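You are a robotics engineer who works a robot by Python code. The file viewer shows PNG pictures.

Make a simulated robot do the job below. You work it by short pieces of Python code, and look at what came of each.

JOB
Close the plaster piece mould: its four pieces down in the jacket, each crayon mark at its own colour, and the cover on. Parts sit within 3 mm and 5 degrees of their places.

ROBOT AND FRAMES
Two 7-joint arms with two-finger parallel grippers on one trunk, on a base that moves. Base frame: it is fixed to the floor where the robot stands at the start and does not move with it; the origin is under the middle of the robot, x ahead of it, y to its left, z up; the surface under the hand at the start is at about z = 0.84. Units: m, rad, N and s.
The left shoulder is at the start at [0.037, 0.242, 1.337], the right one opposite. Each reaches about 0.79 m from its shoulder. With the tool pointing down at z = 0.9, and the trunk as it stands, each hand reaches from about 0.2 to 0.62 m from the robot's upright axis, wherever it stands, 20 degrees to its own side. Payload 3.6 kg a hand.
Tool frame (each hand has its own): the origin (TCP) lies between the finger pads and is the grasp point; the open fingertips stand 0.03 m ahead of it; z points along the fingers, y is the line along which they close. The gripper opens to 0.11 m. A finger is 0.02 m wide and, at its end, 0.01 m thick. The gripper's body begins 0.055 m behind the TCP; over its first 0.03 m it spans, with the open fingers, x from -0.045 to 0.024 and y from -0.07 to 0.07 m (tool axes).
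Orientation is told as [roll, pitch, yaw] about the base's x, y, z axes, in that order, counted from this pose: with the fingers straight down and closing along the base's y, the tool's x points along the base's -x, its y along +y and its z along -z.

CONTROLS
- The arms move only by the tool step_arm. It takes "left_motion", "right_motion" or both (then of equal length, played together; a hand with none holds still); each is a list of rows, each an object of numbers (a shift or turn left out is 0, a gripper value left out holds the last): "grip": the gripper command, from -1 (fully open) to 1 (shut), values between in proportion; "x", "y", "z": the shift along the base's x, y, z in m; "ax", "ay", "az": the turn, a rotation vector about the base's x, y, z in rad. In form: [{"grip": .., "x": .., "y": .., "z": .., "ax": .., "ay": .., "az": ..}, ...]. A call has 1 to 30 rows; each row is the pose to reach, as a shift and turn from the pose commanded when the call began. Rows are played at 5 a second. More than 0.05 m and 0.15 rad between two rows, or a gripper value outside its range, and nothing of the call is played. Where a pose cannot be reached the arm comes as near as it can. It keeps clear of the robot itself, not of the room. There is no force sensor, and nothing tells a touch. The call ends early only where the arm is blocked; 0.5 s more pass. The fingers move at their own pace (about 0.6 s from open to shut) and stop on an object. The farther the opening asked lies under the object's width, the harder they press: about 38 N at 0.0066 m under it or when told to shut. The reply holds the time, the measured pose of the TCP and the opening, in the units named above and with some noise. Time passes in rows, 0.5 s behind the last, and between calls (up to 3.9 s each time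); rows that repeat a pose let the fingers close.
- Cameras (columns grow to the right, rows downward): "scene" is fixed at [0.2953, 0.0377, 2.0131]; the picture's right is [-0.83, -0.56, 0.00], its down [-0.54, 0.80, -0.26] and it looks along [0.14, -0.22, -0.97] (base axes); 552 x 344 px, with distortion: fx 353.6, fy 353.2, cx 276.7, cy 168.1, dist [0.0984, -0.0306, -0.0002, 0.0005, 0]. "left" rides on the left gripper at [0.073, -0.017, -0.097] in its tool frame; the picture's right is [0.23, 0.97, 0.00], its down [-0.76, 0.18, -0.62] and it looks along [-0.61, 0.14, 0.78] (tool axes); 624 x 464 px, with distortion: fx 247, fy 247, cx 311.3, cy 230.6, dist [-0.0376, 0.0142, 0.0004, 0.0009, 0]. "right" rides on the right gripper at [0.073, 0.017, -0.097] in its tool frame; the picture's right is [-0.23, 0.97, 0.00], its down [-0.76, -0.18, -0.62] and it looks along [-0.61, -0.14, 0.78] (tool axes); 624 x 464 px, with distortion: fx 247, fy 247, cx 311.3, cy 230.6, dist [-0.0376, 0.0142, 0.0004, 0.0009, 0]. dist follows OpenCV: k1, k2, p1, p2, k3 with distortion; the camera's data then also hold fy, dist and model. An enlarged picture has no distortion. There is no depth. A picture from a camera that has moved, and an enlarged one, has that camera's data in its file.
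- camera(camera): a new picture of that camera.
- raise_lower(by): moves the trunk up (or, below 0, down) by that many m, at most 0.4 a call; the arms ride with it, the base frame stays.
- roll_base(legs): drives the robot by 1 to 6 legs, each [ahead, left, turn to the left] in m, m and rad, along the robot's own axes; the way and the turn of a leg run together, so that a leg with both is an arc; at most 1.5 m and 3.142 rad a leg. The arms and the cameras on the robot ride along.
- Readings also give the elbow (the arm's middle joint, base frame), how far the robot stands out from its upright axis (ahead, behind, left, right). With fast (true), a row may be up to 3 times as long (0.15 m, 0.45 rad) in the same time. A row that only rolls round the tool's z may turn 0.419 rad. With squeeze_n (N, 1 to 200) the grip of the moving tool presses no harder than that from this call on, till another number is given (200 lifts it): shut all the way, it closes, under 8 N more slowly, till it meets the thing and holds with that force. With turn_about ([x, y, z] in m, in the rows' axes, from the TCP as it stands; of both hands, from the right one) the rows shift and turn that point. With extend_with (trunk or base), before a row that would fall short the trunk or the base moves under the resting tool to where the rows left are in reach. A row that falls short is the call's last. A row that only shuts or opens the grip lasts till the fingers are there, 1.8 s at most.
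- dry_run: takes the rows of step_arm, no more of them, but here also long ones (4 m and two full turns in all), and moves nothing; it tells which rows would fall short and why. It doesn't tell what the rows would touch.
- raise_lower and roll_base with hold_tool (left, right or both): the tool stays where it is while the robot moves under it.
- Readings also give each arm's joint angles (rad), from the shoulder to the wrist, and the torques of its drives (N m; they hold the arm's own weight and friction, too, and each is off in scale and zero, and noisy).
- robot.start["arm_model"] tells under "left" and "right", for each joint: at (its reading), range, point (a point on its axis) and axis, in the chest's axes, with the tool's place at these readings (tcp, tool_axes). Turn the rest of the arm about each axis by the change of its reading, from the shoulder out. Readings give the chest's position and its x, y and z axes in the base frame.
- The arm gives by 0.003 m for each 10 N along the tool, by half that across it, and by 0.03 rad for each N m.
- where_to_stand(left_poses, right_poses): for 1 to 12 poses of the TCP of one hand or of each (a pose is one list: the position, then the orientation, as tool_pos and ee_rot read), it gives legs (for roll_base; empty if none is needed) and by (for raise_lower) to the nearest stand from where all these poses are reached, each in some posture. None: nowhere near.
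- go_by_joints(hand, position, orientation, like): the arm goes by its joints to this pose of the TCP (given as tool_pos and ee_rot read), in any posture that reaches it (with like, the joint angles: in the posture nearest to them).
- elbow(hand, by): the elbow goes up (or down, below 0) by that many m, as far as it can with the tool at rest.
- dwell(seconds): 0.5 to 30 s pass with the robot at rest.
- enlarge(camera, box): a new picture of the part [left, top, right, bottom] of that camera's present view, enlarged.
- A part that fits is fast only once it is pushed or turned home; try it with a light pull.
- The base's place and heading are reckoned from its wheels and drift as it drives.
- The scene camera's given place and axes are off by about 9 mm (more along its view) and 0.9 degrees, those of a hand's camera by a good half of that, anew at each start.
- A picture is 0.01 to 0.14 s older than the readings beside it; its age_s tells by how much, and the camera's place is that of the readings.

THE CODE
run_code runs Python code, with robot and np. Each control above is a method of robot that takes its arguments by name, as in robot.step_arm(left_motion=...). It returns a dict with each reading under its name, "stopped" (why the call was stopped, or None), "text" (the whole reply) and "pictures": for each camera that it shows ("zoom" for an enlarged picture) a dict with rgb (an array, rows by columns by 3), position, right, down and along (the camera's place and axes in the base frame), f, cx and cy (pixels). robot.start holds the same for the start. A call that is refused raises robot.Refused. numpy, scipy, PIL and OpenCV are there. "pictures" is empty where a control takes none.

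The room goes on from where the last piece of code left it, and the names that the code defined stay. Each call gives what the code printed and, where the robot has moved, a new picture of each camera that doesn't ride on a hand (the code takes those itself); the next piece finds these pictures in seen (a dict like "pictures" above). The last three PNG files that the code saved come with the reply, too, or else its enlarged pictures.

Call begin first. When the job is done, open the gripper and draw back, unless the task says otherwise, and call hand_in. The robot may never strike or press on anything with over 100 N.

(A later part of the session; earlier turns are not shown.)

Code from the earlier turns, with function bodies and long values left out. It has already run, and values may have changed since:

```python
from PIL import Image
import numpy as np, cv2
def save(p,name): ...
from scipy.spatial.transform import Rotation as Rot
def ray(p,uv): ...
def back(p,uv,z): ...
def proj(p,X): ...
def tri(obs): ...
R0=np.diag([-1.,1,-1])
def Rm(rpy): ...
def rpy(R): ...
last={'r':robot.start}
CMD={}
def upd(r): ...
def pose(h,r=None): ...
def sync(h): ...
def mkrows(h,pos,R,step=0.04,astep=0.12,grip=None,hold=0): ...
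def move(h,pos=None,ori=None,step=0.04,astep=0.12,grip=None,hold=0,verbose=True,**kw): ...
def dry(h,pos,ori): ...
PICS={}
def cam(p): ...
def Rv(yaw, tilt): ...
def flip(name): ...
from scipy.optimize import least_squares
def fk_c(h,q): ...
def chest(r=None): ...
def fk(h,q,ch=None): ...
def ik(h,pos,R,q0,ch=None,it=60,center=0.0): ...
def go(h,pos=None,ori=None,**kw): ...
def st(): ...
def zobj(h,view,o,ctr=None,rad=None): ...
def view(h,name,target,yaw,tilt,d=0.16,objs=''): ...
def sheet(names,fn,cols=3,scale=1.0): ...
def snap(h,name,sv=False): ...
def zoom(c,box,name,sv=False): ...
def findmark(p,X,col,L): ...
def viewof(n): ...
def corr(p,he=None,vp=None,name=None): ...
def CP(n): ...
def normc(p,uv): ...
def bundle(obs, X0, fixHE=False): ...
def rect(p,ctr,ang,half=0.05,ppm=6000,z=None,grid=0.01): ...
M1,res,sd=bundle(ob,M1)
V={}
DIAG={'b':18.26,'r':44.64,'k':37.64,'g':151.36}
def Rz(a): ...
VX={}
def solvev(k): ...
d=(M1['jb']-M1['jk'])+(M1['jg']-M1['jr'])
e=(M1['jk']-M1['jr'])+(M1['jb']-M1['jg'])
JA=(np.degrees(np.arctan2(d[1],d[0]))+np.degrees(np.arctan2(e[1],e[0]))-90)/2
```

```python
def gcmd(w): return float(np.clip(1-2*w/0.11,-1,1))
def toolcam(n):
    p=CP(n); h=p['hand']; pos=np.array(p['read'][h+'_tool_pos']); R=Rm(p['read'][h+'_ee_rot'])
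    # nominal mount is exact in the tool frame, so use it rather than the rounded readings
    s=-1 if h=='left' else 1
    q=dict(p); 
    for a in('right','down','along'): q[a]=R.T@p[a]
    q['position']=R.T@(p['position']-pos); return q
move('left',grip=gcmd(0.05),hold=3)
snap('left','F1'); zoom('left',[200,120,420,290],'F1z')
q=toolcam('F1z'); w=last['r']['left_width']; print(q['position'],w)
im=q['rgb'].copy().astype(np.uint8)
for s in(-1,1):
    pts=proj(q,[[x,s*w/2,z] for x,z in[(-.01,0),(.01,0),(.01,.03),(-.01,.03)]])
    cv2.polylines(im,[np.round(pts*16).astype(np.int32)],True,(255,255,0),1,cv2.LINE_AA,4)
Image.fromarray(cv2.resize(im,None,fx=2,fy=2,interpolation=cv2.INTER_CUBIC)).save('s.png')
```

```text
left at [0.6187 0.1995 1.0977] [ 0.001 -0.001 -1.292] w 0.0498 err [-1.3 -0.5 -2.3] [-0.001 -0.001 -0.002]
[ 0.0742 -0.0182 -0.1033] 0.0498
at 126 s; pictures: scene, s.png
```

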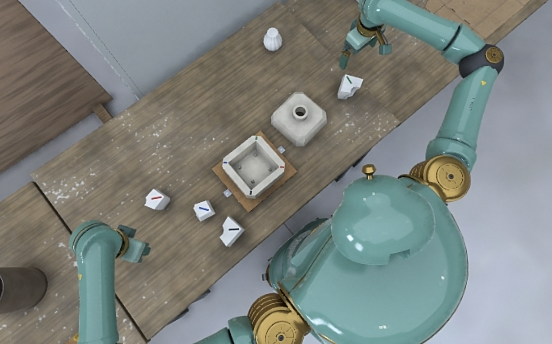

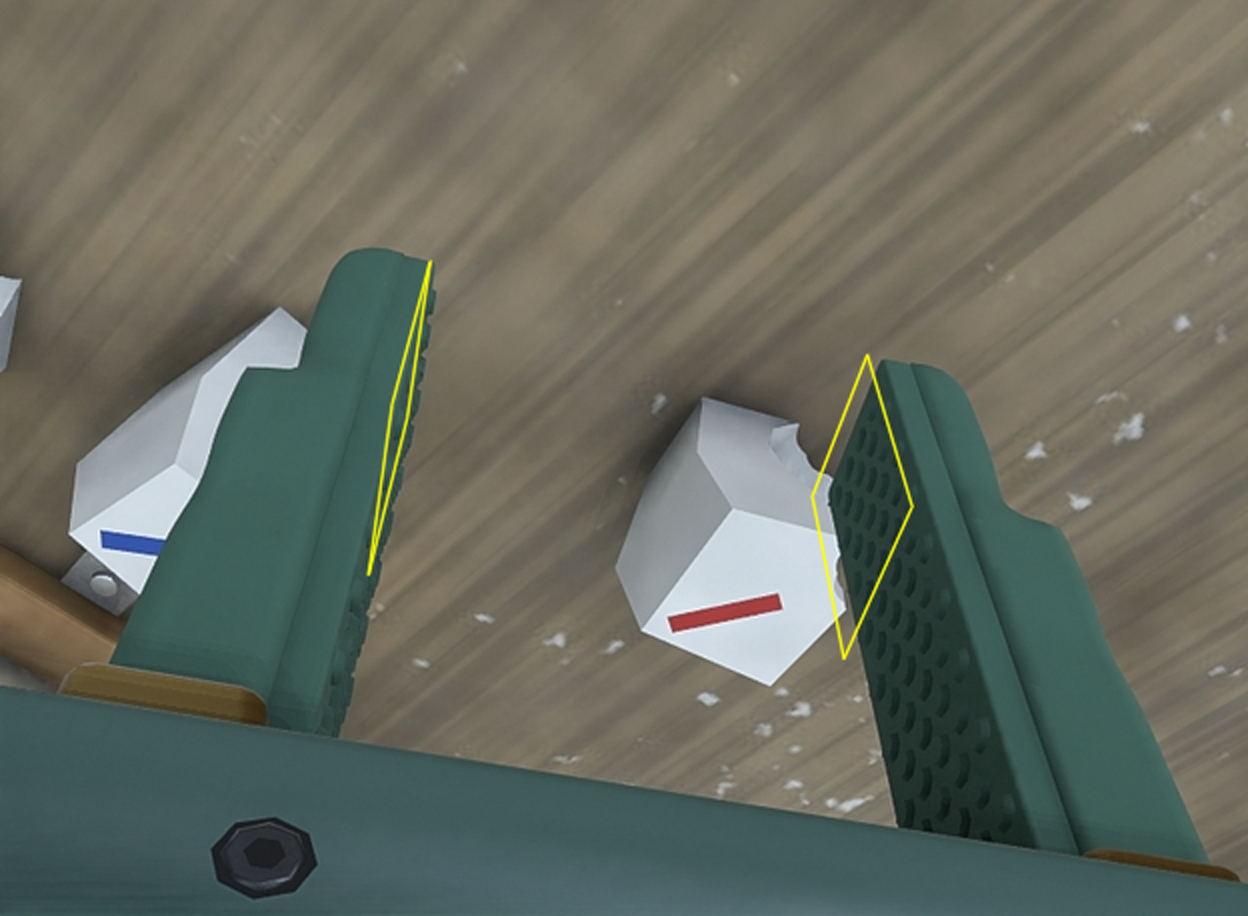

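```python
def fine(h,pos,R,n=2,tol=0.0005,atol=0.004,**kw):
    R=Rm(R) if np.ndim(R)==1 else R
    for i in range(n):
        p,Rr=pose(h)
        if np.linalg.norm(p-pos)<tol and np.linalg.norm(Rot.from_matrix(Rr@R.T).as_rotvec())<atol: break
        sync(h); move(h,pos,R,hold=1,verbose=False,**kw)
    p,Rr=pose(h); print('fine',h,p,np.round((p-pos)*1000,1),np.round(Rot.from_matrix(Rr@R.T).as_rotvec(),3),last['r'][h+'_width'])
# piece models in their own frames (origin: centre of the mark on the top face)
MOD={}
for k in 'brkg':
    Rk=Rz(np.radians(DIAG[k]-45)); MOD[k]={v:Rk.T@(X-M1[k]) for v,X in VX[k].items()}
    m=MOD[k]; m['Ct']=np.array([-.0171,-.0171,0]); m['Cm']=np.array([-.0227,-.0227,-.032]); m['Cb']=np.array([-.0146,-.0146,-.078])
MOD['b']['Lm']=np.array([-.0227,.0273,-.032]);MOD['b']['Rb']=np.array([.0332,-.0146,-.078]);MOD['r']['Rb']=np.array([.0389,-.0146,-.078]);MOD['g']['Rb']=np.array([.0375,-.0146,-.078])
EDG=[('Ct','Lt'),('Lt','Li'),('Ct','Rt'),('Rt','Ri'),('Ct','Cm'),('Cm','Cb'),('Lt','Lm'),('Lm','Lb'),('Rt','Rm'),('Rm','Rb'),('Lb','Lib'),('Rb','Rib'),('Cb','Lb'),('Cb','Rb')]
MARK=np.array([[a*.016+b*.003,a*.016-b*.003,0] for a,b in[(1,1),(1,-1),(-1,-1),(-1,1)]])/np.sqrt(2)
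def drawpiece(im,p,k,t,R,sc=1,col=(255,255,0),edges=None):
    for a,b in (edges or EDG):
        uv=(proj(p,[t+R@MOD[k][a],t+R@MOD[k][b]])+0.5)*sc-0.5
        cv2.line(im,tuple(np.round(uv[0]*16).astype(int).tolist()),tuple(np.round(uv[1]*16).astype(int).tolist()),col,1,cv2.LINE_AA,4)
    uv=(proj(p,t+MARK@R.T)+0.5)*sc-0.5
    cv2.polylines(im,[np.round(uv*16).astype(np.int32)],True,col,1,cv2.LINE_AA,4)
def big(n,sc=2): return cv2.resize(PICS[n]['rgb'].astype(np.uint8),None,fx=sc,fy=sc,interpolation=cv2.INTER_CUBIC)
POSE={k:(M1[k].copy(),Rz(np.radians(DIAG[k]-45))) for k in 'brkg'}
JC=M1['j'].copy()
SEAT={}
for k,a in dict(r=0,g=90,b=180,k=-90).items():
    Rk=Rz(np.radians(JA+a)); SEAT[k]=(JC+Rk@np.array([-.0368,-.0368,0.032]),Rk); print(k,SEAT[k][0])
t,Rk=POSE['b']
gp=t+Rk@np.array([0.002,0.004,0.008]); gR=Rm([0,0,np.radians(DIAG['b']-45+3.9)])
print(gp,rpy(gR))
go('left',gp+[0,0,0.12],gR,grip=gcmd(0.075))
go('left',gp+[0,0,0.04],gR); fine('left',gp+[0,0,0.04],gR)
snap('left','G1'); zoom('left',[200,90,420,260],'G1z')
im=big('G1z'); drawpiece(im,CP('G1z'),'b',*POSE['b'],sc=2); Image.fromarray(im).save('s.png'); st()
```

```text
r [ 0.4815 -0.2128  0.9526]
g [ 0.5524 -0.2326  0.9526]
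b [ 0.5723 -0.1618  0.9526]
k [ 0.5014 -0.1419  0.9526]
[0.5778 0.0216 0.9254] [ 0.      0.     -0.3986]
left at [0.5773 0.0198 1.0438] [ 0.     0.001 -0.397] w 0.075 err [-0.5 -1.8 -1.6] [0.    0.001 0.002]
left at [0.579  0.0213 0.966 ] [ 0.001  0.    -0.402] w 0.075 err [ 1.2 -0.3  0.6] [ 0.001 -0.    -0.003]
fine left [0.5779 0.023  0.9644] [ 0.1  1.4 -1. ] [0.002 0.    0.008] 0.075
left [0.5779, 0.023, 0.9644] [0.002, 0.001, -0.391] 0.075 [1.772, 0.867, -1.99, 1.974, 1.915, -1.459, 1.424] elbow [0.4999, 0.2826, 1.2546]
right [0.4319, -0.6206, 1.099] [0.001, 0.001, -0.289] 0.1097 [1.77, 1.194, -1.552, 1.635, 2.314, -2.066, 1.143] elbow [0.1424, -0.6357, 1.2576]
chest [0.1378, -0.0896, 1.245] [0.9536, -0.2836, -0.1008] t 129.8
at 130 s; pictures: scene, s.png
```

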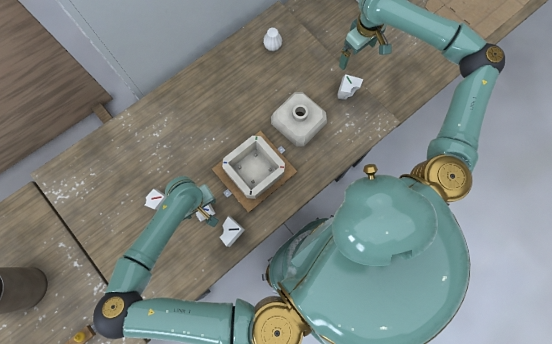

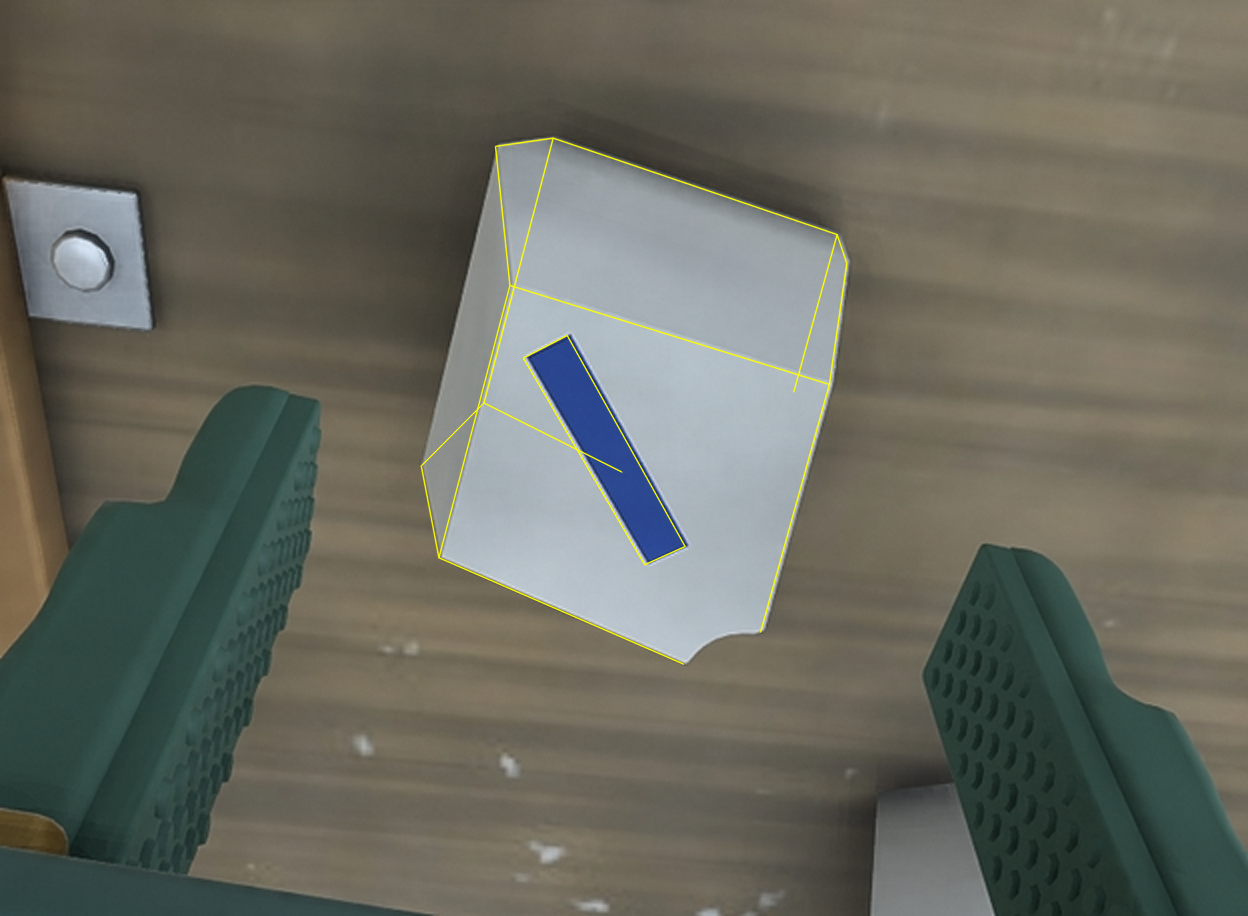

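```python
sync('left')
move('left',gp,gR,step=0.01,hold=2)
move('left',grip=gcmd(0.06),hold=1)
move('left',grip=1,hold=7,squeeze_n=25)
snap('left','G2'); zoom('left',[200,110,420,280],'G2z')
im=big('G2z'); drawpiece(im,CP('G2z'),'b',*POSE['b'],sc=2,edges=EDG[:5]); Image.fromarray(im).save('s.png'); st()
```

```text
left at [0.5761 0.0215 0.9256] [-0.003 -0.005 -0.4  ] w 0.075 err [-1.7 -0.1  0.2] [-0.005 -0.003 -0.001]
left at [0.5765 0.0212 0.9252] [-0.003 -0.005 -0.4  ] w 0.0601 err [-1.3 -0.4 -0.2] [-0.005 -0.003 -0.001]
left at [0.5763 0.0218 0.9259] [-0.003 -0.003 -0.4  ] w 0.0502 err [-1.5  0.2  0.5] [-0.004 -0.002 -0.001]
left [0.5763, 0.0218, 0.9259] [-0.003, -0.003, -0.4] 0.0502 [1.676, 0.845, -1.997, 1.934, 1.806, -1.384, 1.401] elbow [0.5072, 0.2782, 1.234]
right [0.4318, -0.6206, 1.0991] [0.001, 0.001, -0.289] 0.1097 [1.77, 1.194, -1.552, 1.635, 2.314, -2.066, 1.143] elbow [0.1424, -0.6357, 1.2576]
chest [0.1377, -0.0895, 1.245] [0.9536, -0.2836, -0.1006] t 134.1
at 134 s; pictures: scene, s.png
```

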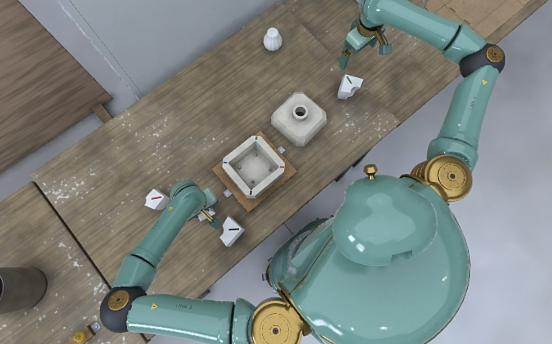

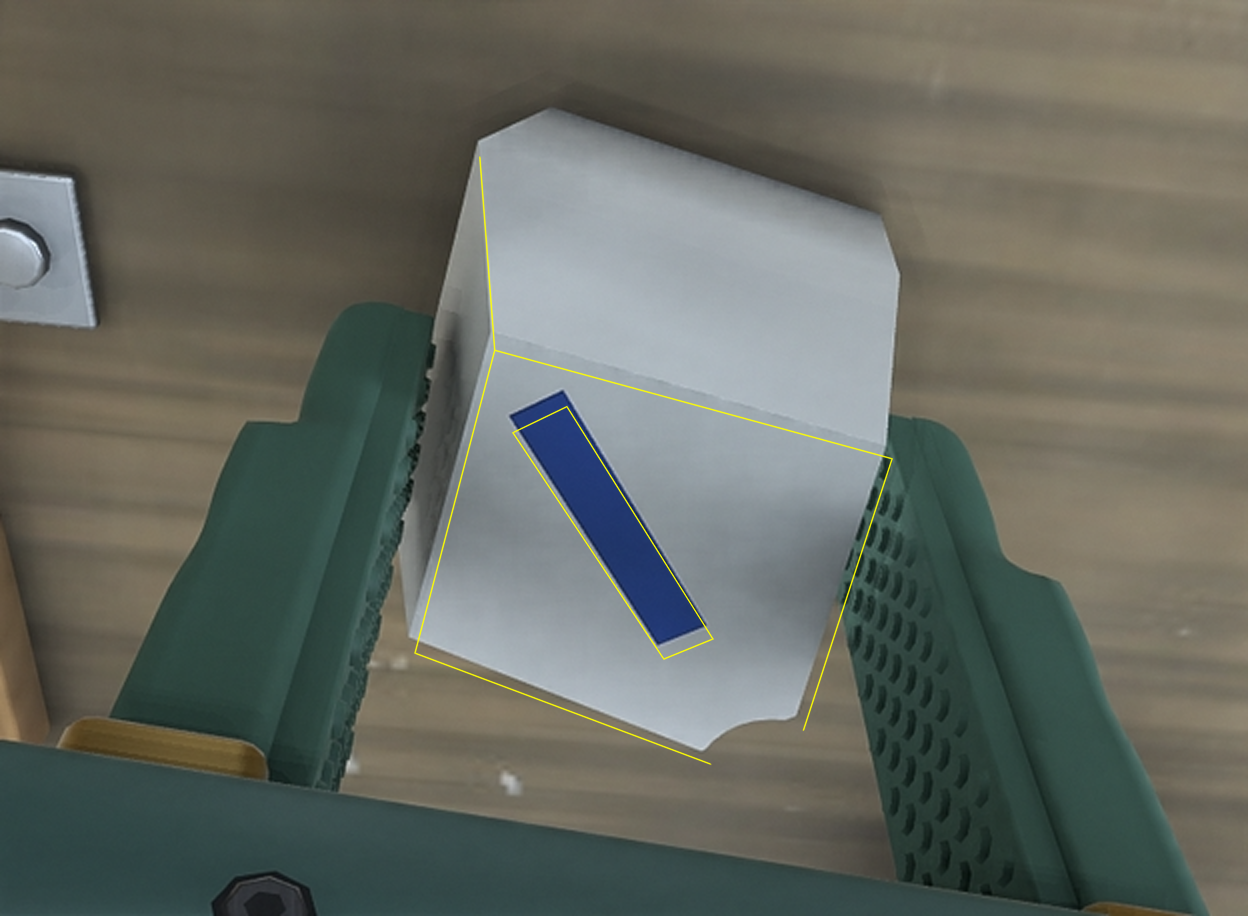

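```python
from scipy.ndimage import map_coordinates, gaussian_filter
FACES={'top':['Ct','Rt','Ri','Li','Lt'],'oLu':['Ct','Lt','Lm','Cm'],'oLl':['Cm','Lm','Lb','Cb'],'oRu':['Ct','Cm','Rm','Rt'],'oRl':['Cm','Cb','Rb','Rm'],'L':['Lt','Li','Lib','Lb','Lm'],'R':['Rt','Rm','Rb','Rib','Ri'],'bot':['Cb','Lb','Lib','Rib','Rb']}
ALLE=EDG+[('Cm','Lm'),('Cm','Rm')]
def visedges(k,t,R,c,toponly=False):
    m=MOD[k]; cl=R.T@(c-t); ctr=np.mean([m[v] for v in m],0); fr={}
    for f,vs in FACES.items():
        X=np.array([m[v] for v in vs]); n=np.linalg.svd(X-X.mean(0))[2][2]
        if n@(X.mean(0)-ctr)<0: n=-n
        d=cl-X.mean(0); fr[f]=n@d/np.linalg.norm(d)
    E=[]
    for a,b in (EDG[:4] if toponly else ALLE):
        fs=[fr[f] for f,vs in FACES.items() if a in vs and b in vs]
        if max(fs)>0.06 and not((a,b) in ALLE[-2:] and min(fs)>0): E.append((m[a],m[b]))
    if fr['top']>0:
        for i in range(4): E.append((MARK[i],MARK[(i+1)%4]))
    return E
def edgefit(views,edgesfn,t,R,dof=(0,1,2,3,4,5),ranges=(0.004,0.002,0.001,0.0007),prior=None):
    grays=[gaussian_filter(p['rgb'].astype(np.float32),(0.8,0.8,0)) for p in views]
    for rg in ranges:
        data=[]
        for p,g in zip(views,grays):
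            XA=[];UV=[];NN=[];SC=[]
            for A,B in edgesfn(t,R,p['position']):
                n=max(3,int(np.linalg.norm(B-A)/0.0015)); s=np.linspace(0.1,0.9,n)[:,None]; X=A+(B-A)*s
                Xw=t+X@R.T; dz=(Xw-p['position'])@p['along']
                if dz.min()<0.02: continue
                uv=proj(p,Xw); d=uv[-1]-uv[0]
                if np.linalg.norm(d)<4: continue
                d/=np.linalg.norm(d); nr=np.array([-d[1],d[0]]); sc=p['f']/dz.mean()
                w=max(2.5,rg*sc); o=np.arange(-w,w+0.01,0.25)
                for x,u in zip(X,uv):
                    if not(w+2<u[0]<g.shape[1]-w-2 and w+2<u[1]<g.shape[0]-w-2): continue
                    pts=u+o[:,None]*nr
                    pr=np.stack([map_coordinates(g[...,c],[pts[:,1],pts[:,0]],order=1) for c in range(3)],1)
                    gr=np.linalg.norm(np.gradient(gaussian_filter(pr,(2,0),mode='nearest'),axis=0),axis=1)*4
                    i=np.argmax(np.minimum(gr,1e9)**0.5*np.exp(-0.5*(o/w)**2))
                    if gr[i]<2.5 or i<1 or i>len(o)-2: continue
                    XA.append(x);UV.append(pts[i]);NN.append(nr);SC.append(sc)
            if XA: data.append((p,np.array(XA),np.array(UV),np.array(NN),np.array(SC)))
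        def ap(x):
            y=np.zeros(6); y[list(dof)]=x; return t+y[:3],Rot.from_rotvec(y[3:]).as_matrix()@R
        def f(x):
            t2,R2=ap(x); return np.concatenate([((proj(p,t2+X@R2.T)-UV)*NN).sum(1)/SC*1000 for p,X,UV,NN,SC in data])
        s=least_squares(f,np.zeros(len(dof)),loss='cauchy',f_scale=max(0.12,rg*150),x_scale=np.array([.001,.001,.001,.02,.02,.02])[list(dof)])
        t,R=ap(s.x)
    r=f(s.x*1.0)
    return t,R,(len(r),round(float(np.median(abs(r))),3),round(float(np.mean(abs(r)<0.35)),2))
def fitpiece(k,names,t,R,toponly=False,**kw):
    return edgefit([CP(n) for n in names],lambda t,R,c:visedges(k,t,R,c,toponly),t,R,**kw)
def showfit(n,k,t,R,fn='s.png',sc=2,toponly=False,im=None):
    im=big(n,sc) if im is None else im; p=CP(n)
    for A,B in visedges(k,t,R,p['position'],toponly):
        uv=(proj(p,[t+R@A,t+R@B])+0.5)*sc-0.5
        cv2.line(im,tuple(np.round(uv[0]*16).astype(int).tolist()),tuple(np.round(uv[1]*16).astype(int).tolist()),(255,255,0),1,cv2.LINE_AA,4)
    if fn: Image.fromarray(im).save(fn)
    return im
def tpose(n):
    p=PICS[n];h=p['hand']; return np.array(p['read'][h+'_tool_pos']),Rm(p['read'][h+'_ee_rot'])
def deg(R): return np.round(np.degrees(Rot.from_matrix(R).as_euler('xyz')),2)
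INH={}
def inhand(k,n,init=None,**kw):
    tp,tR=tpose(n); a,A=init or INH[k]
    t,R,q=fitpiece(k,[n],tp+tR@a,tR@A,**kw)
    INH[k]=(tR.T@(t-tp),tR.T@R); print('inhand',k,np.round(INH[k][0]*1000,1),deg(R0@INH[k][1]),'world',t,deg(R),q); return t,R
tp,tR=tpose('G2z'); INH['b']=(tR.T@(POSE['b'][0]-tp),tR.T@POSE['b'][1]); print(INH['b'][0]*1000,deg(R0@INH['b'][1]))
inhand('b','G2z')
move('left',CMD['left'][0]+[0,0,0.03],step=0.008,hold=1)
snap('left','G3'); zoom('left',[200,110,420,280],'G3z')
t,R=inhand('b','G3z'); showfit('G3z','b',t,R);
```

```text
[ 0.7889 -3.4243  8.4911] [ 0.16  0.18 -3.82]
inhand b [ 1.8 -4.2  9.6] [ 0.21  0.25 -4.42] world [0.573  0.0185 0.9163] [  0.05   0.07 -27.34] (336, 0.029, 0.97)
left at [0.5757 0.0218 0.9551] [-0.001 -0.005 -0.4  ] w 0.0502 err [-2.1  0.2 -0.3] [-0.003 -0.004 -0.001]
inhand b [-1.2 -4.   8.2] [ 0.22  0.35 -4.42] world [0.5753 0.0176 0.9469] [  0.19   0.06 -27.34] (334, 0.034, 0.97)
at 135 s; pictures: scene, s.png
```

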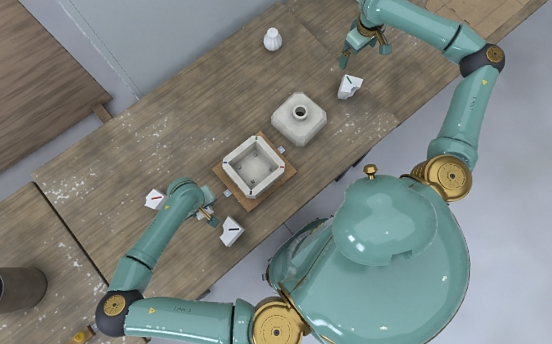

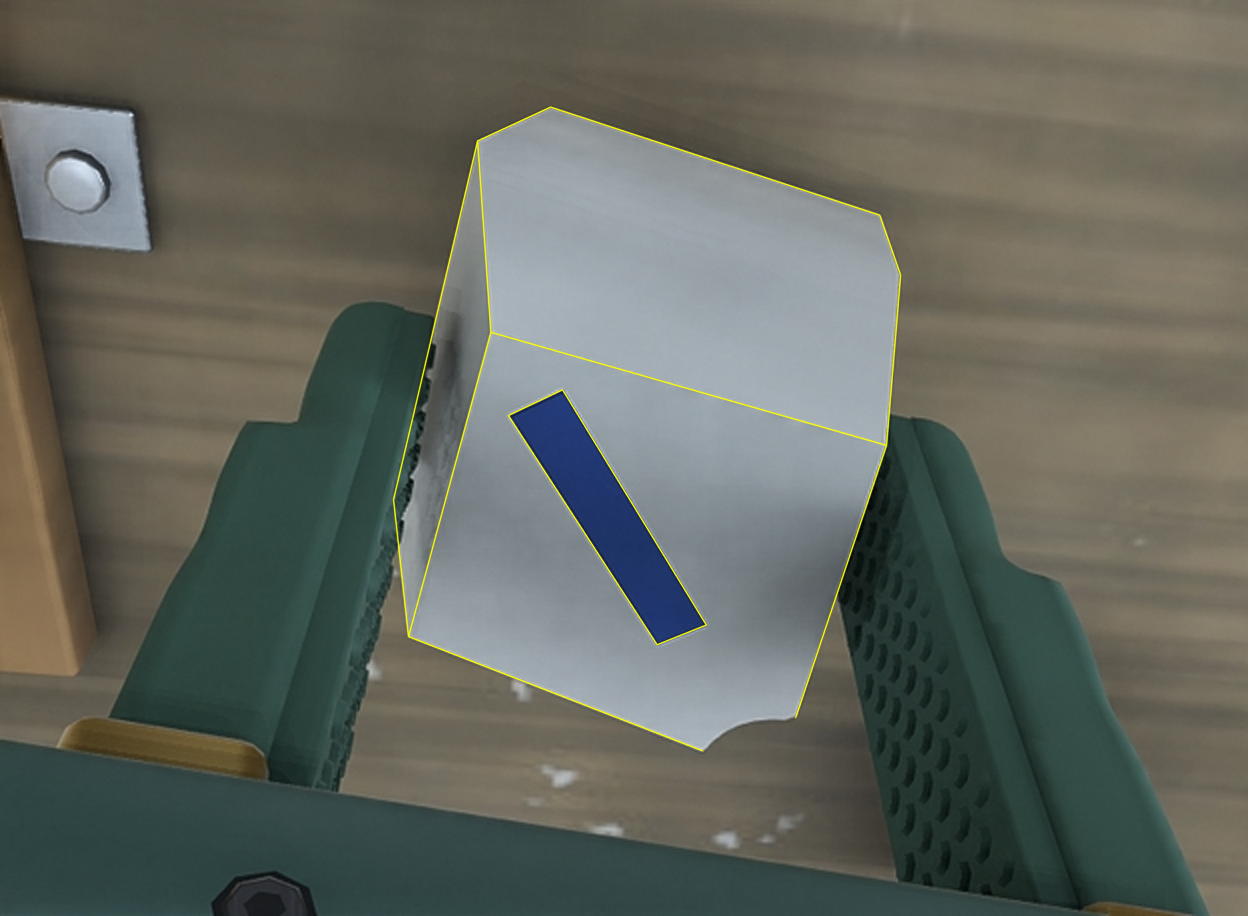

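```python
for n in ['A0','A2','A3','B1','B2','C0','C1','D1','F1','G1','G2','G2z','G3','G3z']:
    p=PICS[n]; tp,tR=tpose(n); Rc=np.stack([p['right'],p['down'],p['along']],1)
    print(n,np.round(tR.T@(p['position']-tp)*1000,1),np.round(Rot.from_matrix(tR.T@Rc).as_rotvec(),4),p['age_s'])
r=upd(robot.dwell(seconds=0.5)); st()
snap('left','G4'); 
for n in ['G4']:
    p=PICS[n]; tp,tR=tpose(n); Rc=np.stack([p['right'],p['down'],p['along']],1)
    print(n,np.round(tR.T@(p['position']-tp)*1000,1),np.round(Rot.from_matrix(tR.T@Rc).as_rotvec(),4),p['age_s'])
print(PICS['G3']['position'],PICS['G4']['position'])
```

```text
A0 [ 71.6 -15.9 -97.6] [-0.5658 -0.45    1.2867] 0.044
A2 [ 73.5 -18.2 -96.4] [-0.5664 -0.4471  1.2862] 0.05
A3 [ 73.6 -16.8 -97.9] [-0.569  -0.4505  1.286 ] 0.054
B1 [ 72.9 -16.1 -98. ] [-0.5671 -0.4509  1.2868] 0.027
B2 [ 73.1 -16.1 -97.4] [-0.5704 -0.4506  1.2875] 0.031
C0 [ 72.8  18.1 -96.9] [-0.4778 -0.6038  1.7239] 0.026
C1 [ 72.1  17.3 -96.8] [-0.4796 -0.606   1.7247] 0.047
D1 [ 73.6  17.  -95.1] [-0.478  -0.603   1.7243] 0.052
F1 [ 72.5 -15.5 -96.3] [-0.5668 -0.4511  1.2888] 0.052
G1 [ 72.9 -17.3 -98.1] [-0.5681 -0.4525  1.2853] 0.028
G2 [ 73.2 -17.3 -96.6] [-0.5663 -0.45    1.2884] 0.037
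G2z [ 73.2 -17.3 -96.6] [-0.5663 -0.45    1.2884] 0.037
G3 [ 70.1 -17.1 -98.1] [-0.5655 -0.4487  1.2893] 0.023
G3z [ 70.1 -17.1 -98.1] [-0.5655 -0.4487  1.2893] 0.023
left [0.5758, 0.0219, 0.9547] [0.0, -0.002, -0.399] 0.0502 [1.74, 0.862, -1.984, 1.969, 1.881, -1.442, 1.417] elbow [0.5006, 0.2833, 1.2455]
right [0.4321, -0.6207, 1.0989] [0.001, 0.001, -0.289] 0.1097 [1.77, 1.194, -1.552, 1.635, 2.314, -2.068, 1.143] elbow [0.1424, -0.6357, 1.2576]
chest [0.138, -0.0896, 1.245] [0.9536, -0.2836, -0.1009] t 135.8
G4 [ 70.4 -16.9 -98. ] [-0.5663 -0.4518  1.289 ] 0.034
[0.5041 0.0336 1.0529] [0.5042 0.0337 1.0526]
at 136 s; pictures: scene
```

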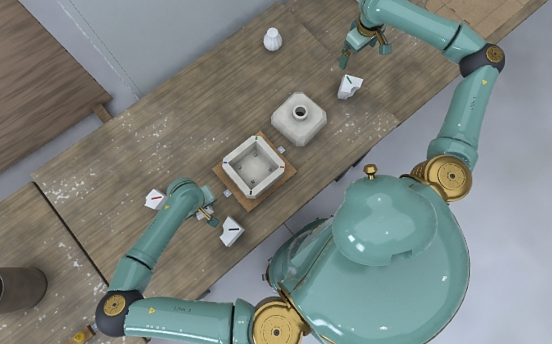

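```python
MNT={}
for h in ['left','right']:
    a=[];b=[]
    for n,p in PICS.items():
        if p['hand']==h and p['f']<250 and 'read' in p and h+'_tool_pos' in p['read']:
            tp=np.array(p['read'][h+'_tool_pos']);tR=Rm(p['read'][h+'_ee_rot']); Rc=np.stack([p['right'],p['down'],p['along']],1)
            a.append(tR.T@(p['position']-tp)); b.append(tR.T@Rc)
    MNT[h]=(np.array([0.073,-0.017 if h=='left' else 0.017,-0.097]),Rot.from_matrix(np.array(b)).mean().as_matrix()); print(h,len(a),np.mean(a,0),np.std(a,0),MNT[h][1].T)
    MNT[h]=((MNT[h][0]+np.mean(a,0))/2,MNT[h][1])
def tpose(n):
    p=PICS[n];h=p['hand']; Rc=Rot.from_matrix(np.stack([p['right'],p['down'],p['along']],1)).as_matrix()
    R=Rc@MNT[h][1].T; return p['position']-R@MNT[h][0],R
def cpose(h):
    snap(h,'T0'); return tpose('T0')
def sync(h):
    CMD[h]=cpose(h)
def fine(h,pos,R,n=2,tol=0.0005,atol=0.004,**kw):
    R=Rm(R) if np.ndim(R)==1 else R
    for i in range(n):
        p,Rr=cpose(h)
        if np.linalg.norm(p-pos)<tol and np.linalg.norm(Rot.from_matrix(Rr@R.T).as_rotvec())<atol: break
        CMD[h]=(p,Rr); move(h,pos,R,hold=1,verbose=False,**kw)
    p,Rr=cpose(h); print('fine',h,p,np.round((p-pos)*1000,1),np.round(Rot.from_matrix(Rr@R.T).as_rotvec(),3),last['r'][h+'_width'])
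inhand('b','G2z');inhand('b','G3z')
def toolfor(k,t,R):
    a,A=INH[k]; tR=R@A.T; return t-tR@a,tR
sp,sR=toolfor('b',*SEAT['b']); print(sp,rpy(sR))
```

```text
left 26 [ 0.0727 -0.0169 -0.0975] [0.0011 0.0008 0.0008] [[ 0.2271  0.9739  0.0003]
 [-0.7616  0.1778 -0.6232]
 [-0.607   0.1413  0.782 ]]
right 15 [ 0.0726  0.0167 -0.097 ] [0.0007 0.0009 0.0008] [[-0.2279  0.9737  0.0005]
 [-0.7616 -0.1779 -0.6231]
 [-0.6066 -0.1424  0.7821]]
inhand b [ 1.3 -3.8  8.9] [ 0.22  0.19 -4.37] world [0.573  0.0185 0.9163] [  0.06   0.06 -27.33] (336, 0.027, 0.97)
inhand b [ 1.3 -3.8  8.9] [ 0.22  0.2  -4.35] world [0.5753 0.0176 0.9469] [  0.18   0.06 -27.34] (334, 0.037, 0.97)
[ 0.5702 -0.1653  0.9615] [-0.004  -0.0033  2.9442]
at 136 s; pictures: none, as the robot has not moved
```

```python
sync('left')
go('left',[CMD['left'][0][0],CMD['left'][0][1],1.05],step=0.02)
r=go('left',[sp[0],sp[1],1.05],sR,astep=0.1); st()
fine('left',sp+[0,0,0.07],sR,n=2,step=0.01)
snap('left','G5'); zoom('left',[200,110,420,280],'G5z'); zoom('left',[120,0,520,290],'G5w')
t,R=inhand('b','G5z')
def jacket_edges():
    h=0.0595; c=[np.array([a*h,b*h,0]) for a,b in[(1,1),(-1,1),(-1,-1),(1,-1)]]
    E=[(c[i],c[(i+1)%4]) for i in range(4)]
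    for a,b in[(1,1),(-1,1),(-1,-1),(1,-1)]:
        u=np.array([a,b,0])/np.sqrt(2); v=np.array([-b,a,0])/np.sqrt(2); m=np.array([a,b,0])*0.0661
        q=[m+u*.0065*i+v*.003*j for i,j in[(1,1),(1,-1),(-1,-1),(-1,1)]]
        E+=[(q[i],q[(i+1)%4]) for i in range(4)]
    return E
JR=Rz(np.radians(JA))
def drawE(im,p,E,t,R,sc=2,col=(255,0,255)):
    for A,B in E:
        X=np.array([t+R@A,t+R@B])
        if ((X-p['position'])@p['along']).min()<0.02: continue
        uv=(proj(p,X)+0.5)*sc-0.5
        cv2.line(im,tuple(np.round(uv[0]*16).astype(int).tolist()),tuple(np.round(uv[1]*16).astype(int).tolist()),col,1,cv2.LINE_AA,4)
im=showfit('G5w','b',t,R,None); drawE(im,CP('G5w'),jacket_edges(),JC,JR); Image.fromarray(im).save('s.png')
print(t-SEAT['b'][0],deg(R@SEAT['b'][1].T))
```

```text
left at [0.5764 0.0208 1.0504] [-0.002  0.    -0.402] w 0.0502 err [-1.6  0.1  0.4] [-0.     0.002 -0.001]
left at [ 0.569  -0.1667  1.0492] [-0.005 -0.006  2.946] w 0.0502 err [-1.2 -1.4 -0.8] [0.002 0.003 0.002]
left [0.569, -0.1667, 1.0492] [-0.005, -0.006, 2.946] 0.0502 [1.571, 0.326, -1.449, 1.609, 2.175, -2.056, -1.084] elbow [0.537, 0.1184, 1.2156]
right [0.4321, -0.6208, 1.0989] [0.001, 0.001, -0.289] 0.1097 [1.77, 1.194, -1.552, 1.635, 2.314, -2.066, 1.143] elbow [0.1424, -0.6357, 1.2576]
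chest [0.138, -0.0898, 1.245] [0.9536, -0.2836, -0.101] t 143.8
fine left [ 0.5703 -0.1638  1.0318] [0.1 1.4 0.3] [ 0.004  0.003 -0.007] 0.0502
inhand b [ 1.5 -3.8  9. ] [ 0.26 -0.21 -4.39] world [ 0.5725 -0.1603  1.0228] [ -0.11  -0.63 163.92] (333, 0.036, 0.96)
[0.0002 0.0014 0.0702] [ 0.28  0.58 -0.42]
at 146 s; pictures: scene, s.png
```

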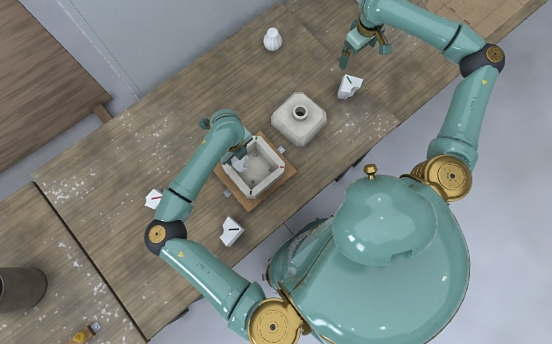

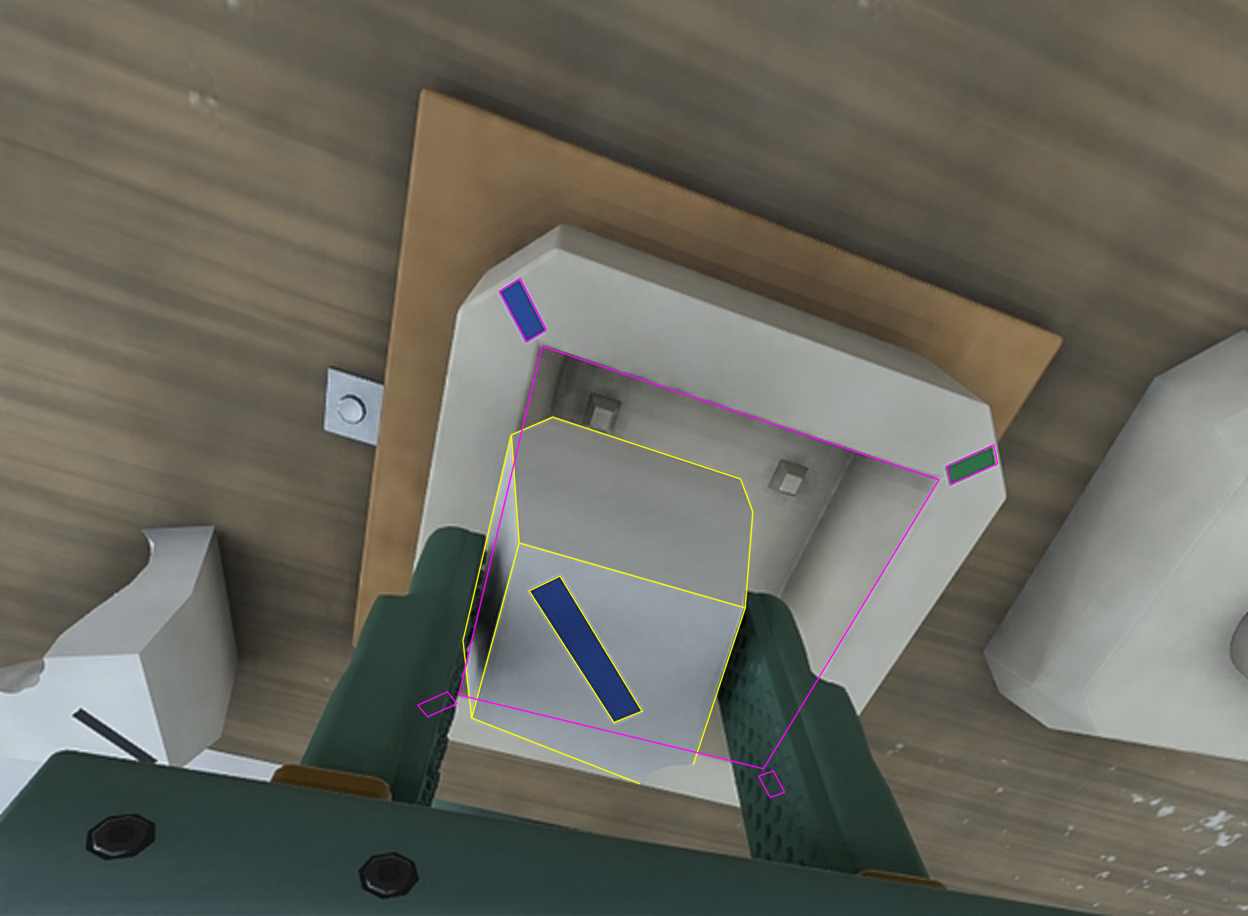

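```python
def look(h,k,name,box=[200,110,420,280],show=True,**kw):
    zoom(h,box,name); t,R=inhand(k,name,**kw)
    St,SR=SEAT[k]; print(' seat err (piece axes, mm)',np.round(SR.T@(t-St)*1000,2),'bottom',np.round(SR.T@(t+R@[0,0,-.078]-St-[0,0,-.078])*1000,2),'deg',deg(SR.T@R))
    if show:
        im=showfit(name,k,t,R,None); drawE(im,CP(name),jacket_edges(),JC,JR); Image.fromarray(im).save('s.png')
    return t,R
def lower(h,k,dz,off=(0,0),step=0.006,**kw):
    St,SR=SEAT[k]; p,R=toolfor(k,St+SR@np.array([off[0],off[1],dz]),SR)
    sync(h); return move(h,p,R,step=step,hold=2,**kw)
lower('left','b',0.03,(0.001,0.001),step=0.01); look('left','b','G6',show=False)
lower('left','b',0.010,(0.0003,0.0003)); look('left','b','G7',[170,70,450,280]);
```

```text
left at [ 0.5695 -0.1658  0.9907] [-0.002  0.012  2.948] w 0.0502 err [ 0.7  0.1 -0.9] [-0.004 -0.007  0.003]
inhand b [ 1.5 -3.8  9. ] [ 0.28 -0.24 -4.39] world [ 0.5701 -0.1624  0.9822] [  0.1    0.43 164.44] (328, 0.039, 0.98)
 seat err (piece axes, mm) [ 1.95  1.19 29.57] bottom [ 1.37  1.32 29.57] deg [0.1  0.43 0.1 ]
left at [ 0.5711 -0.1654  0.972 ] [-0.009  0.004  2.949] w 0.0502 err [1.5 0.1 0.4] [ 0.004 -0.     0.004]
inhand b [ 1.5 -3.8  9.2] [ 0.52 -1.15 -4.37] world [ 0.5732 -0.1603  0.9624] [  0.02  -0.95 164.52] (336, 0.058, 0.93)
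 seat err (piece axes, mm) [-0.55 -1.67  9.78] bottom [ 0.75 -1.64  9.79] deg [ 0.02 -0.95  0.18]
at 149 s; pictures: scene, s.png
```

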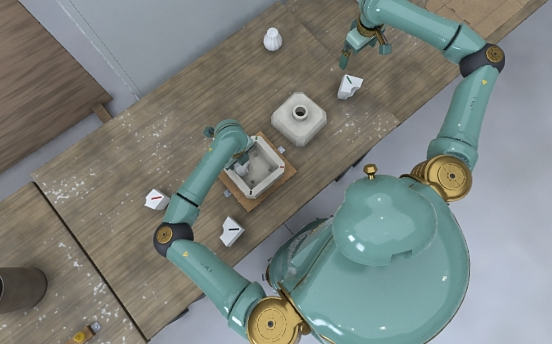

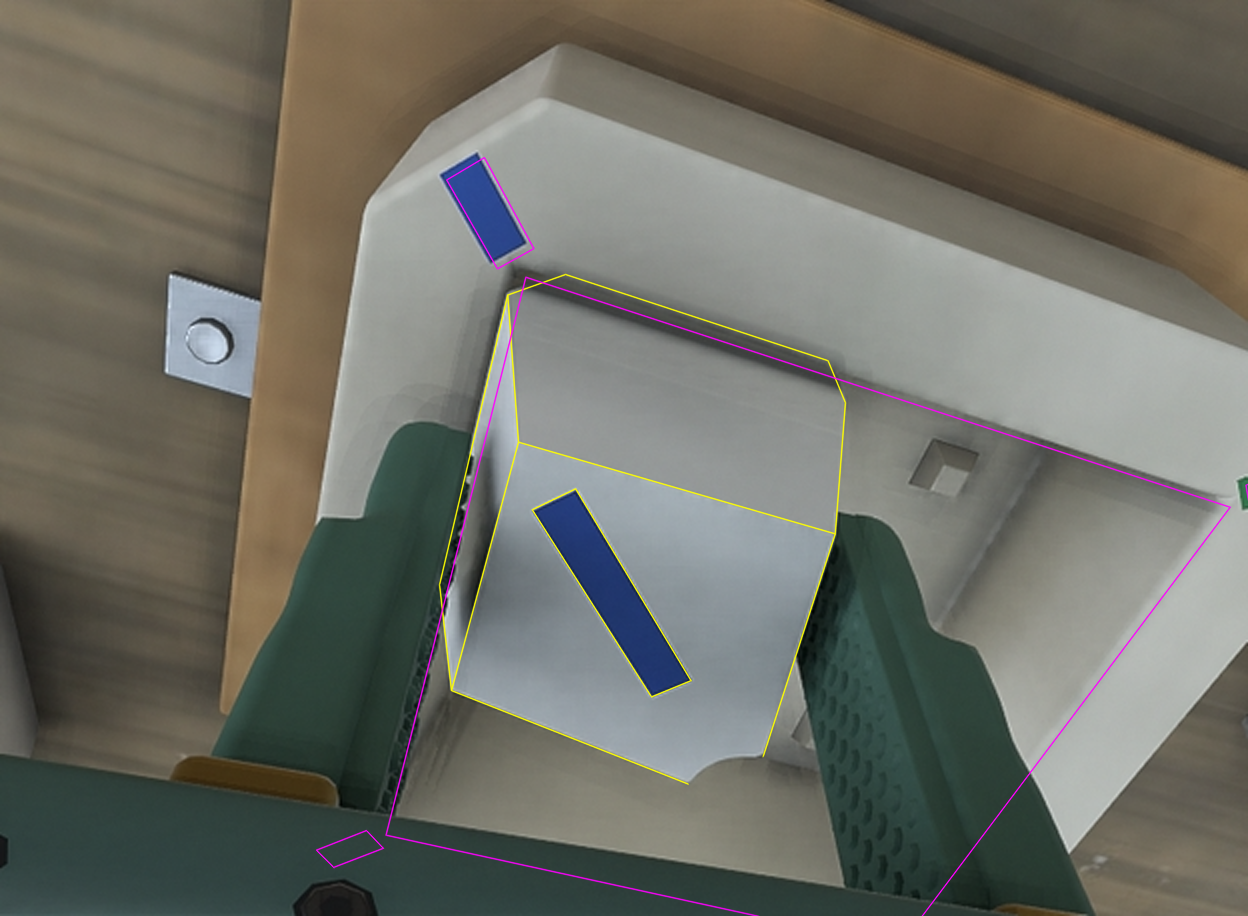

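```python
# outer rim of the jacket, from the calibrated views
def jrim(ho=0.0795,hc=0.0665):
    c=[]
    for a in range(4):
        Ra=Rz(a*np.pi/2); c+=[Ra@[ho,-hc,0],Ra@[ho,hc,0]]
    return [(c[i],c[(i+1)%8]) for i in range(8)]
im=rect(CP('B2j'),JC,np.radians(JA),0.1,5000)
Image.fromarray(im).save('s2.png')
upd(robot.dwell(seconds=1.0))
t,R=look('left','b','G8',[170,70,450,280])
print(PICS['G7']['position'],PICS['G8']['position'],PICS['G7']['age_s'])
```

```text
inhand b [ 1.5 -3.9  9.3] [ 0.7  -1.15 -4.26] world [ 0.5732 -0.1603  0.9624] [  0.2   -0.95 164.63] (336, 0.065, 0.92)
 seat err (piece axes, mm) [-0.54 -1.68  9.74] bottom [ 0.75 -1.41  9.75] deg [ 0.2  -0.95  0.29]
[ 0.6452 -0.162   1.0693] [ 0.6452 -0.162   1.0693] 0.036
at 150 s; pictures: scene, s2.png, s.png
```

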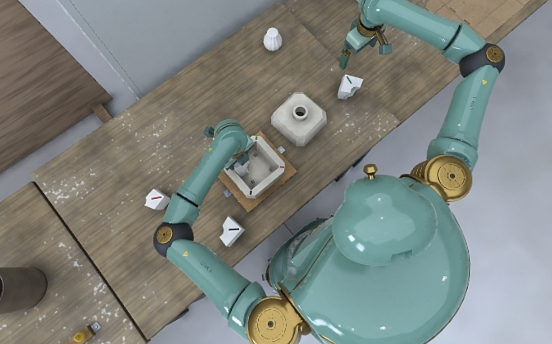

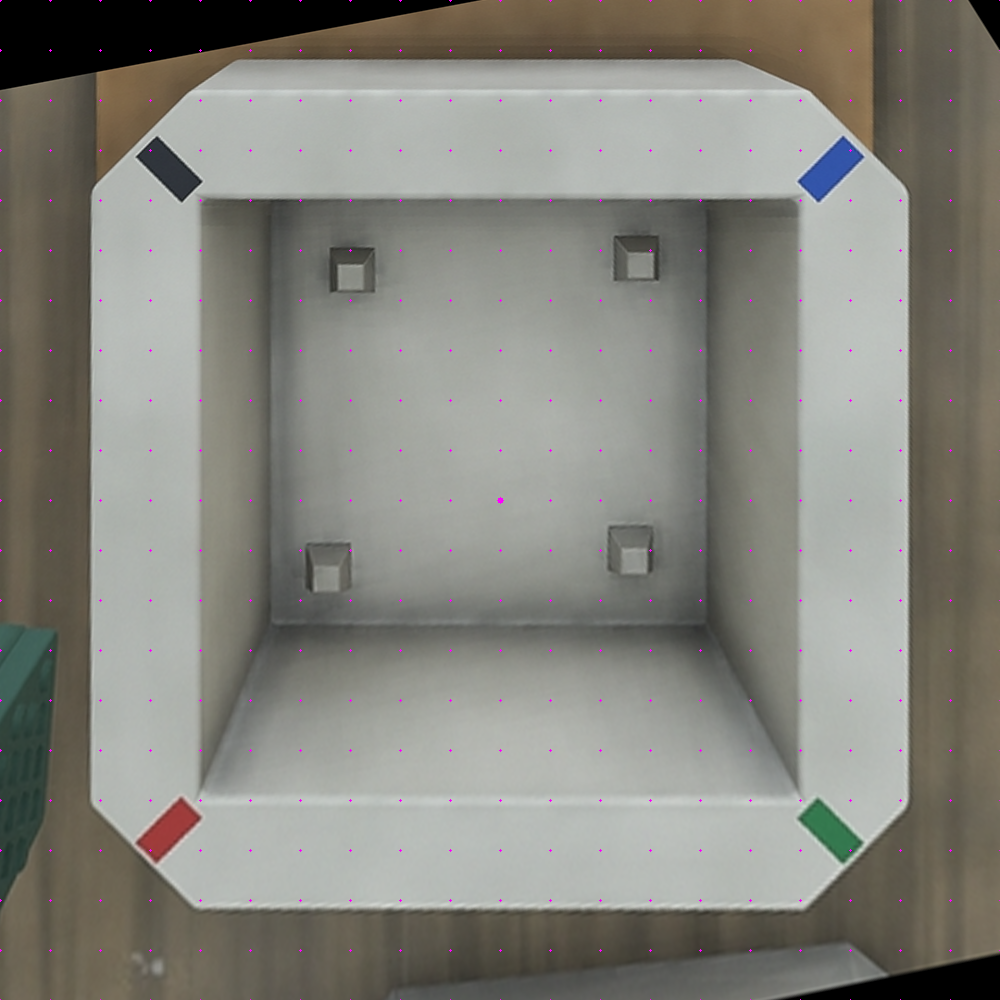

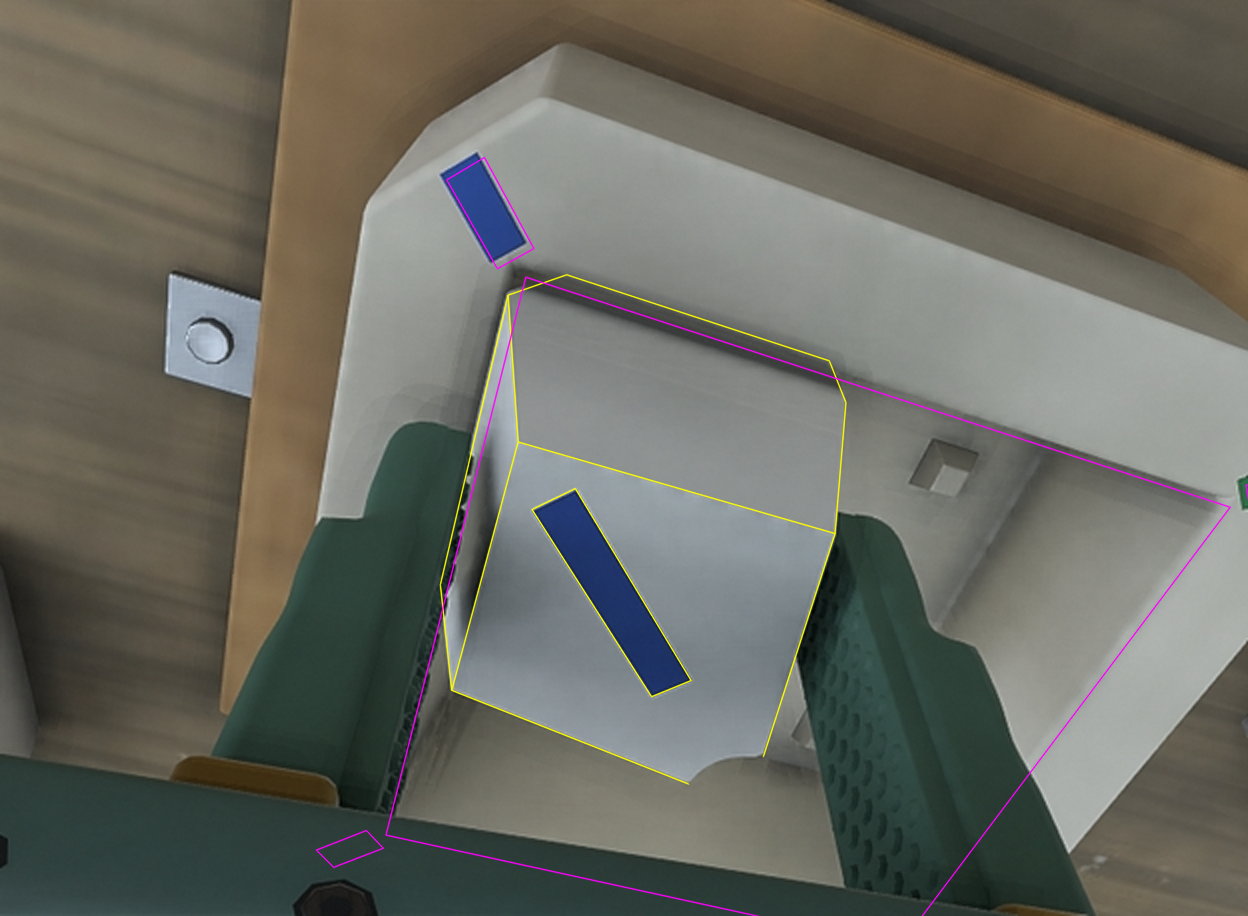

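```python
def jmarks():
    E=[]
    for a,b in[(1,1),(-1,1),(-1,-1),(1,-1)]:
        u=np.array([a,b,0])/np.sqrt(2); v=np.array([-b,a,0])/np.sqrt(2); m=np.array([a,b,0])*0.0661
        q=[m+u*.0065*i+v*.003*j for i,j in[(1,1),(1,-1),(-1,-1),(-1,1)]]
        E+=[(q[i],q[(i+1)%4]) for i in range(4)]
    return E
def jacket_edges():
    h=0.060; c=[np.array([a*h,b*h,0]) for a,b in[(1,1),(-1,1),(-1,-1),(1,-1)]]
    return [(c[i],c[(i+1)%4]) for i in range(4)]+jmarks()+jrim(0.0817,0.0615)
def markobs(n):
    p=CP(n); out=[]
    for k in('jr','jk','jb','jg'):
        f=findmark(p,M1[k],k[-1],0.012)
        if f and abs(f['len'][0]-0.013)<0.0012 and abs(f['len'][1]-0.006)<0.0008: out.append((k,back(p,f['uv'],M1[k][2])[0]-M1[k]))
    return out
for n in ['G5w','G6','G7']: print(n,[(k,np.round(d*1000,2)) for k,d in markobs(n)])
zoom('left',[120,0,560,300],'G8w'); print([(k,np.round(d*1000,2)) for k,d in markobs('G8w')])
def jmarks_sel(ks):
    E=jmarks(); idx={'jb':0,'jk':1,'jr':2,'jg':3}; return [e for k in ks for e in E[idx[k]*4:idx[k]*4+4]]
tj,Rj,q=edgefit([CP('G8w')],lambda t,R,c:jmarks_sel(['jb','jg']),JC,JR,dof=(0,1,2,5)); print((tj-JC)*1000,deg(Rj@JR.T),q)
im=big('G8w'); drawE(im,CP('G8w'),jacket_edges(),tj,Rj); Image.fromarray(im).save('s.png')
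print(tpose('G8w')[0]-np.array(last['r']['left_tool_pos']))
```

```text
G5w [('jb', array([-0.18,  0.01,  0.  ])), ('jg', array([-0.31,  0.38,  0.  ]))]
G6 []
G7 [('jb', array([0.61, 0.8 , 0.  ]))]
[('jb', array([0.7 , 0.84, 0.  ])), ('jg', array([0.89, 1.95, 0.  ]))]
[ 0.4749  1.2313 -1.0577] [ 0.    0.   -0.06] (48, 0.0, 1.0)
[-0.0001  0.0015 -0.0005]
at 150 s; pictures: s.png
```

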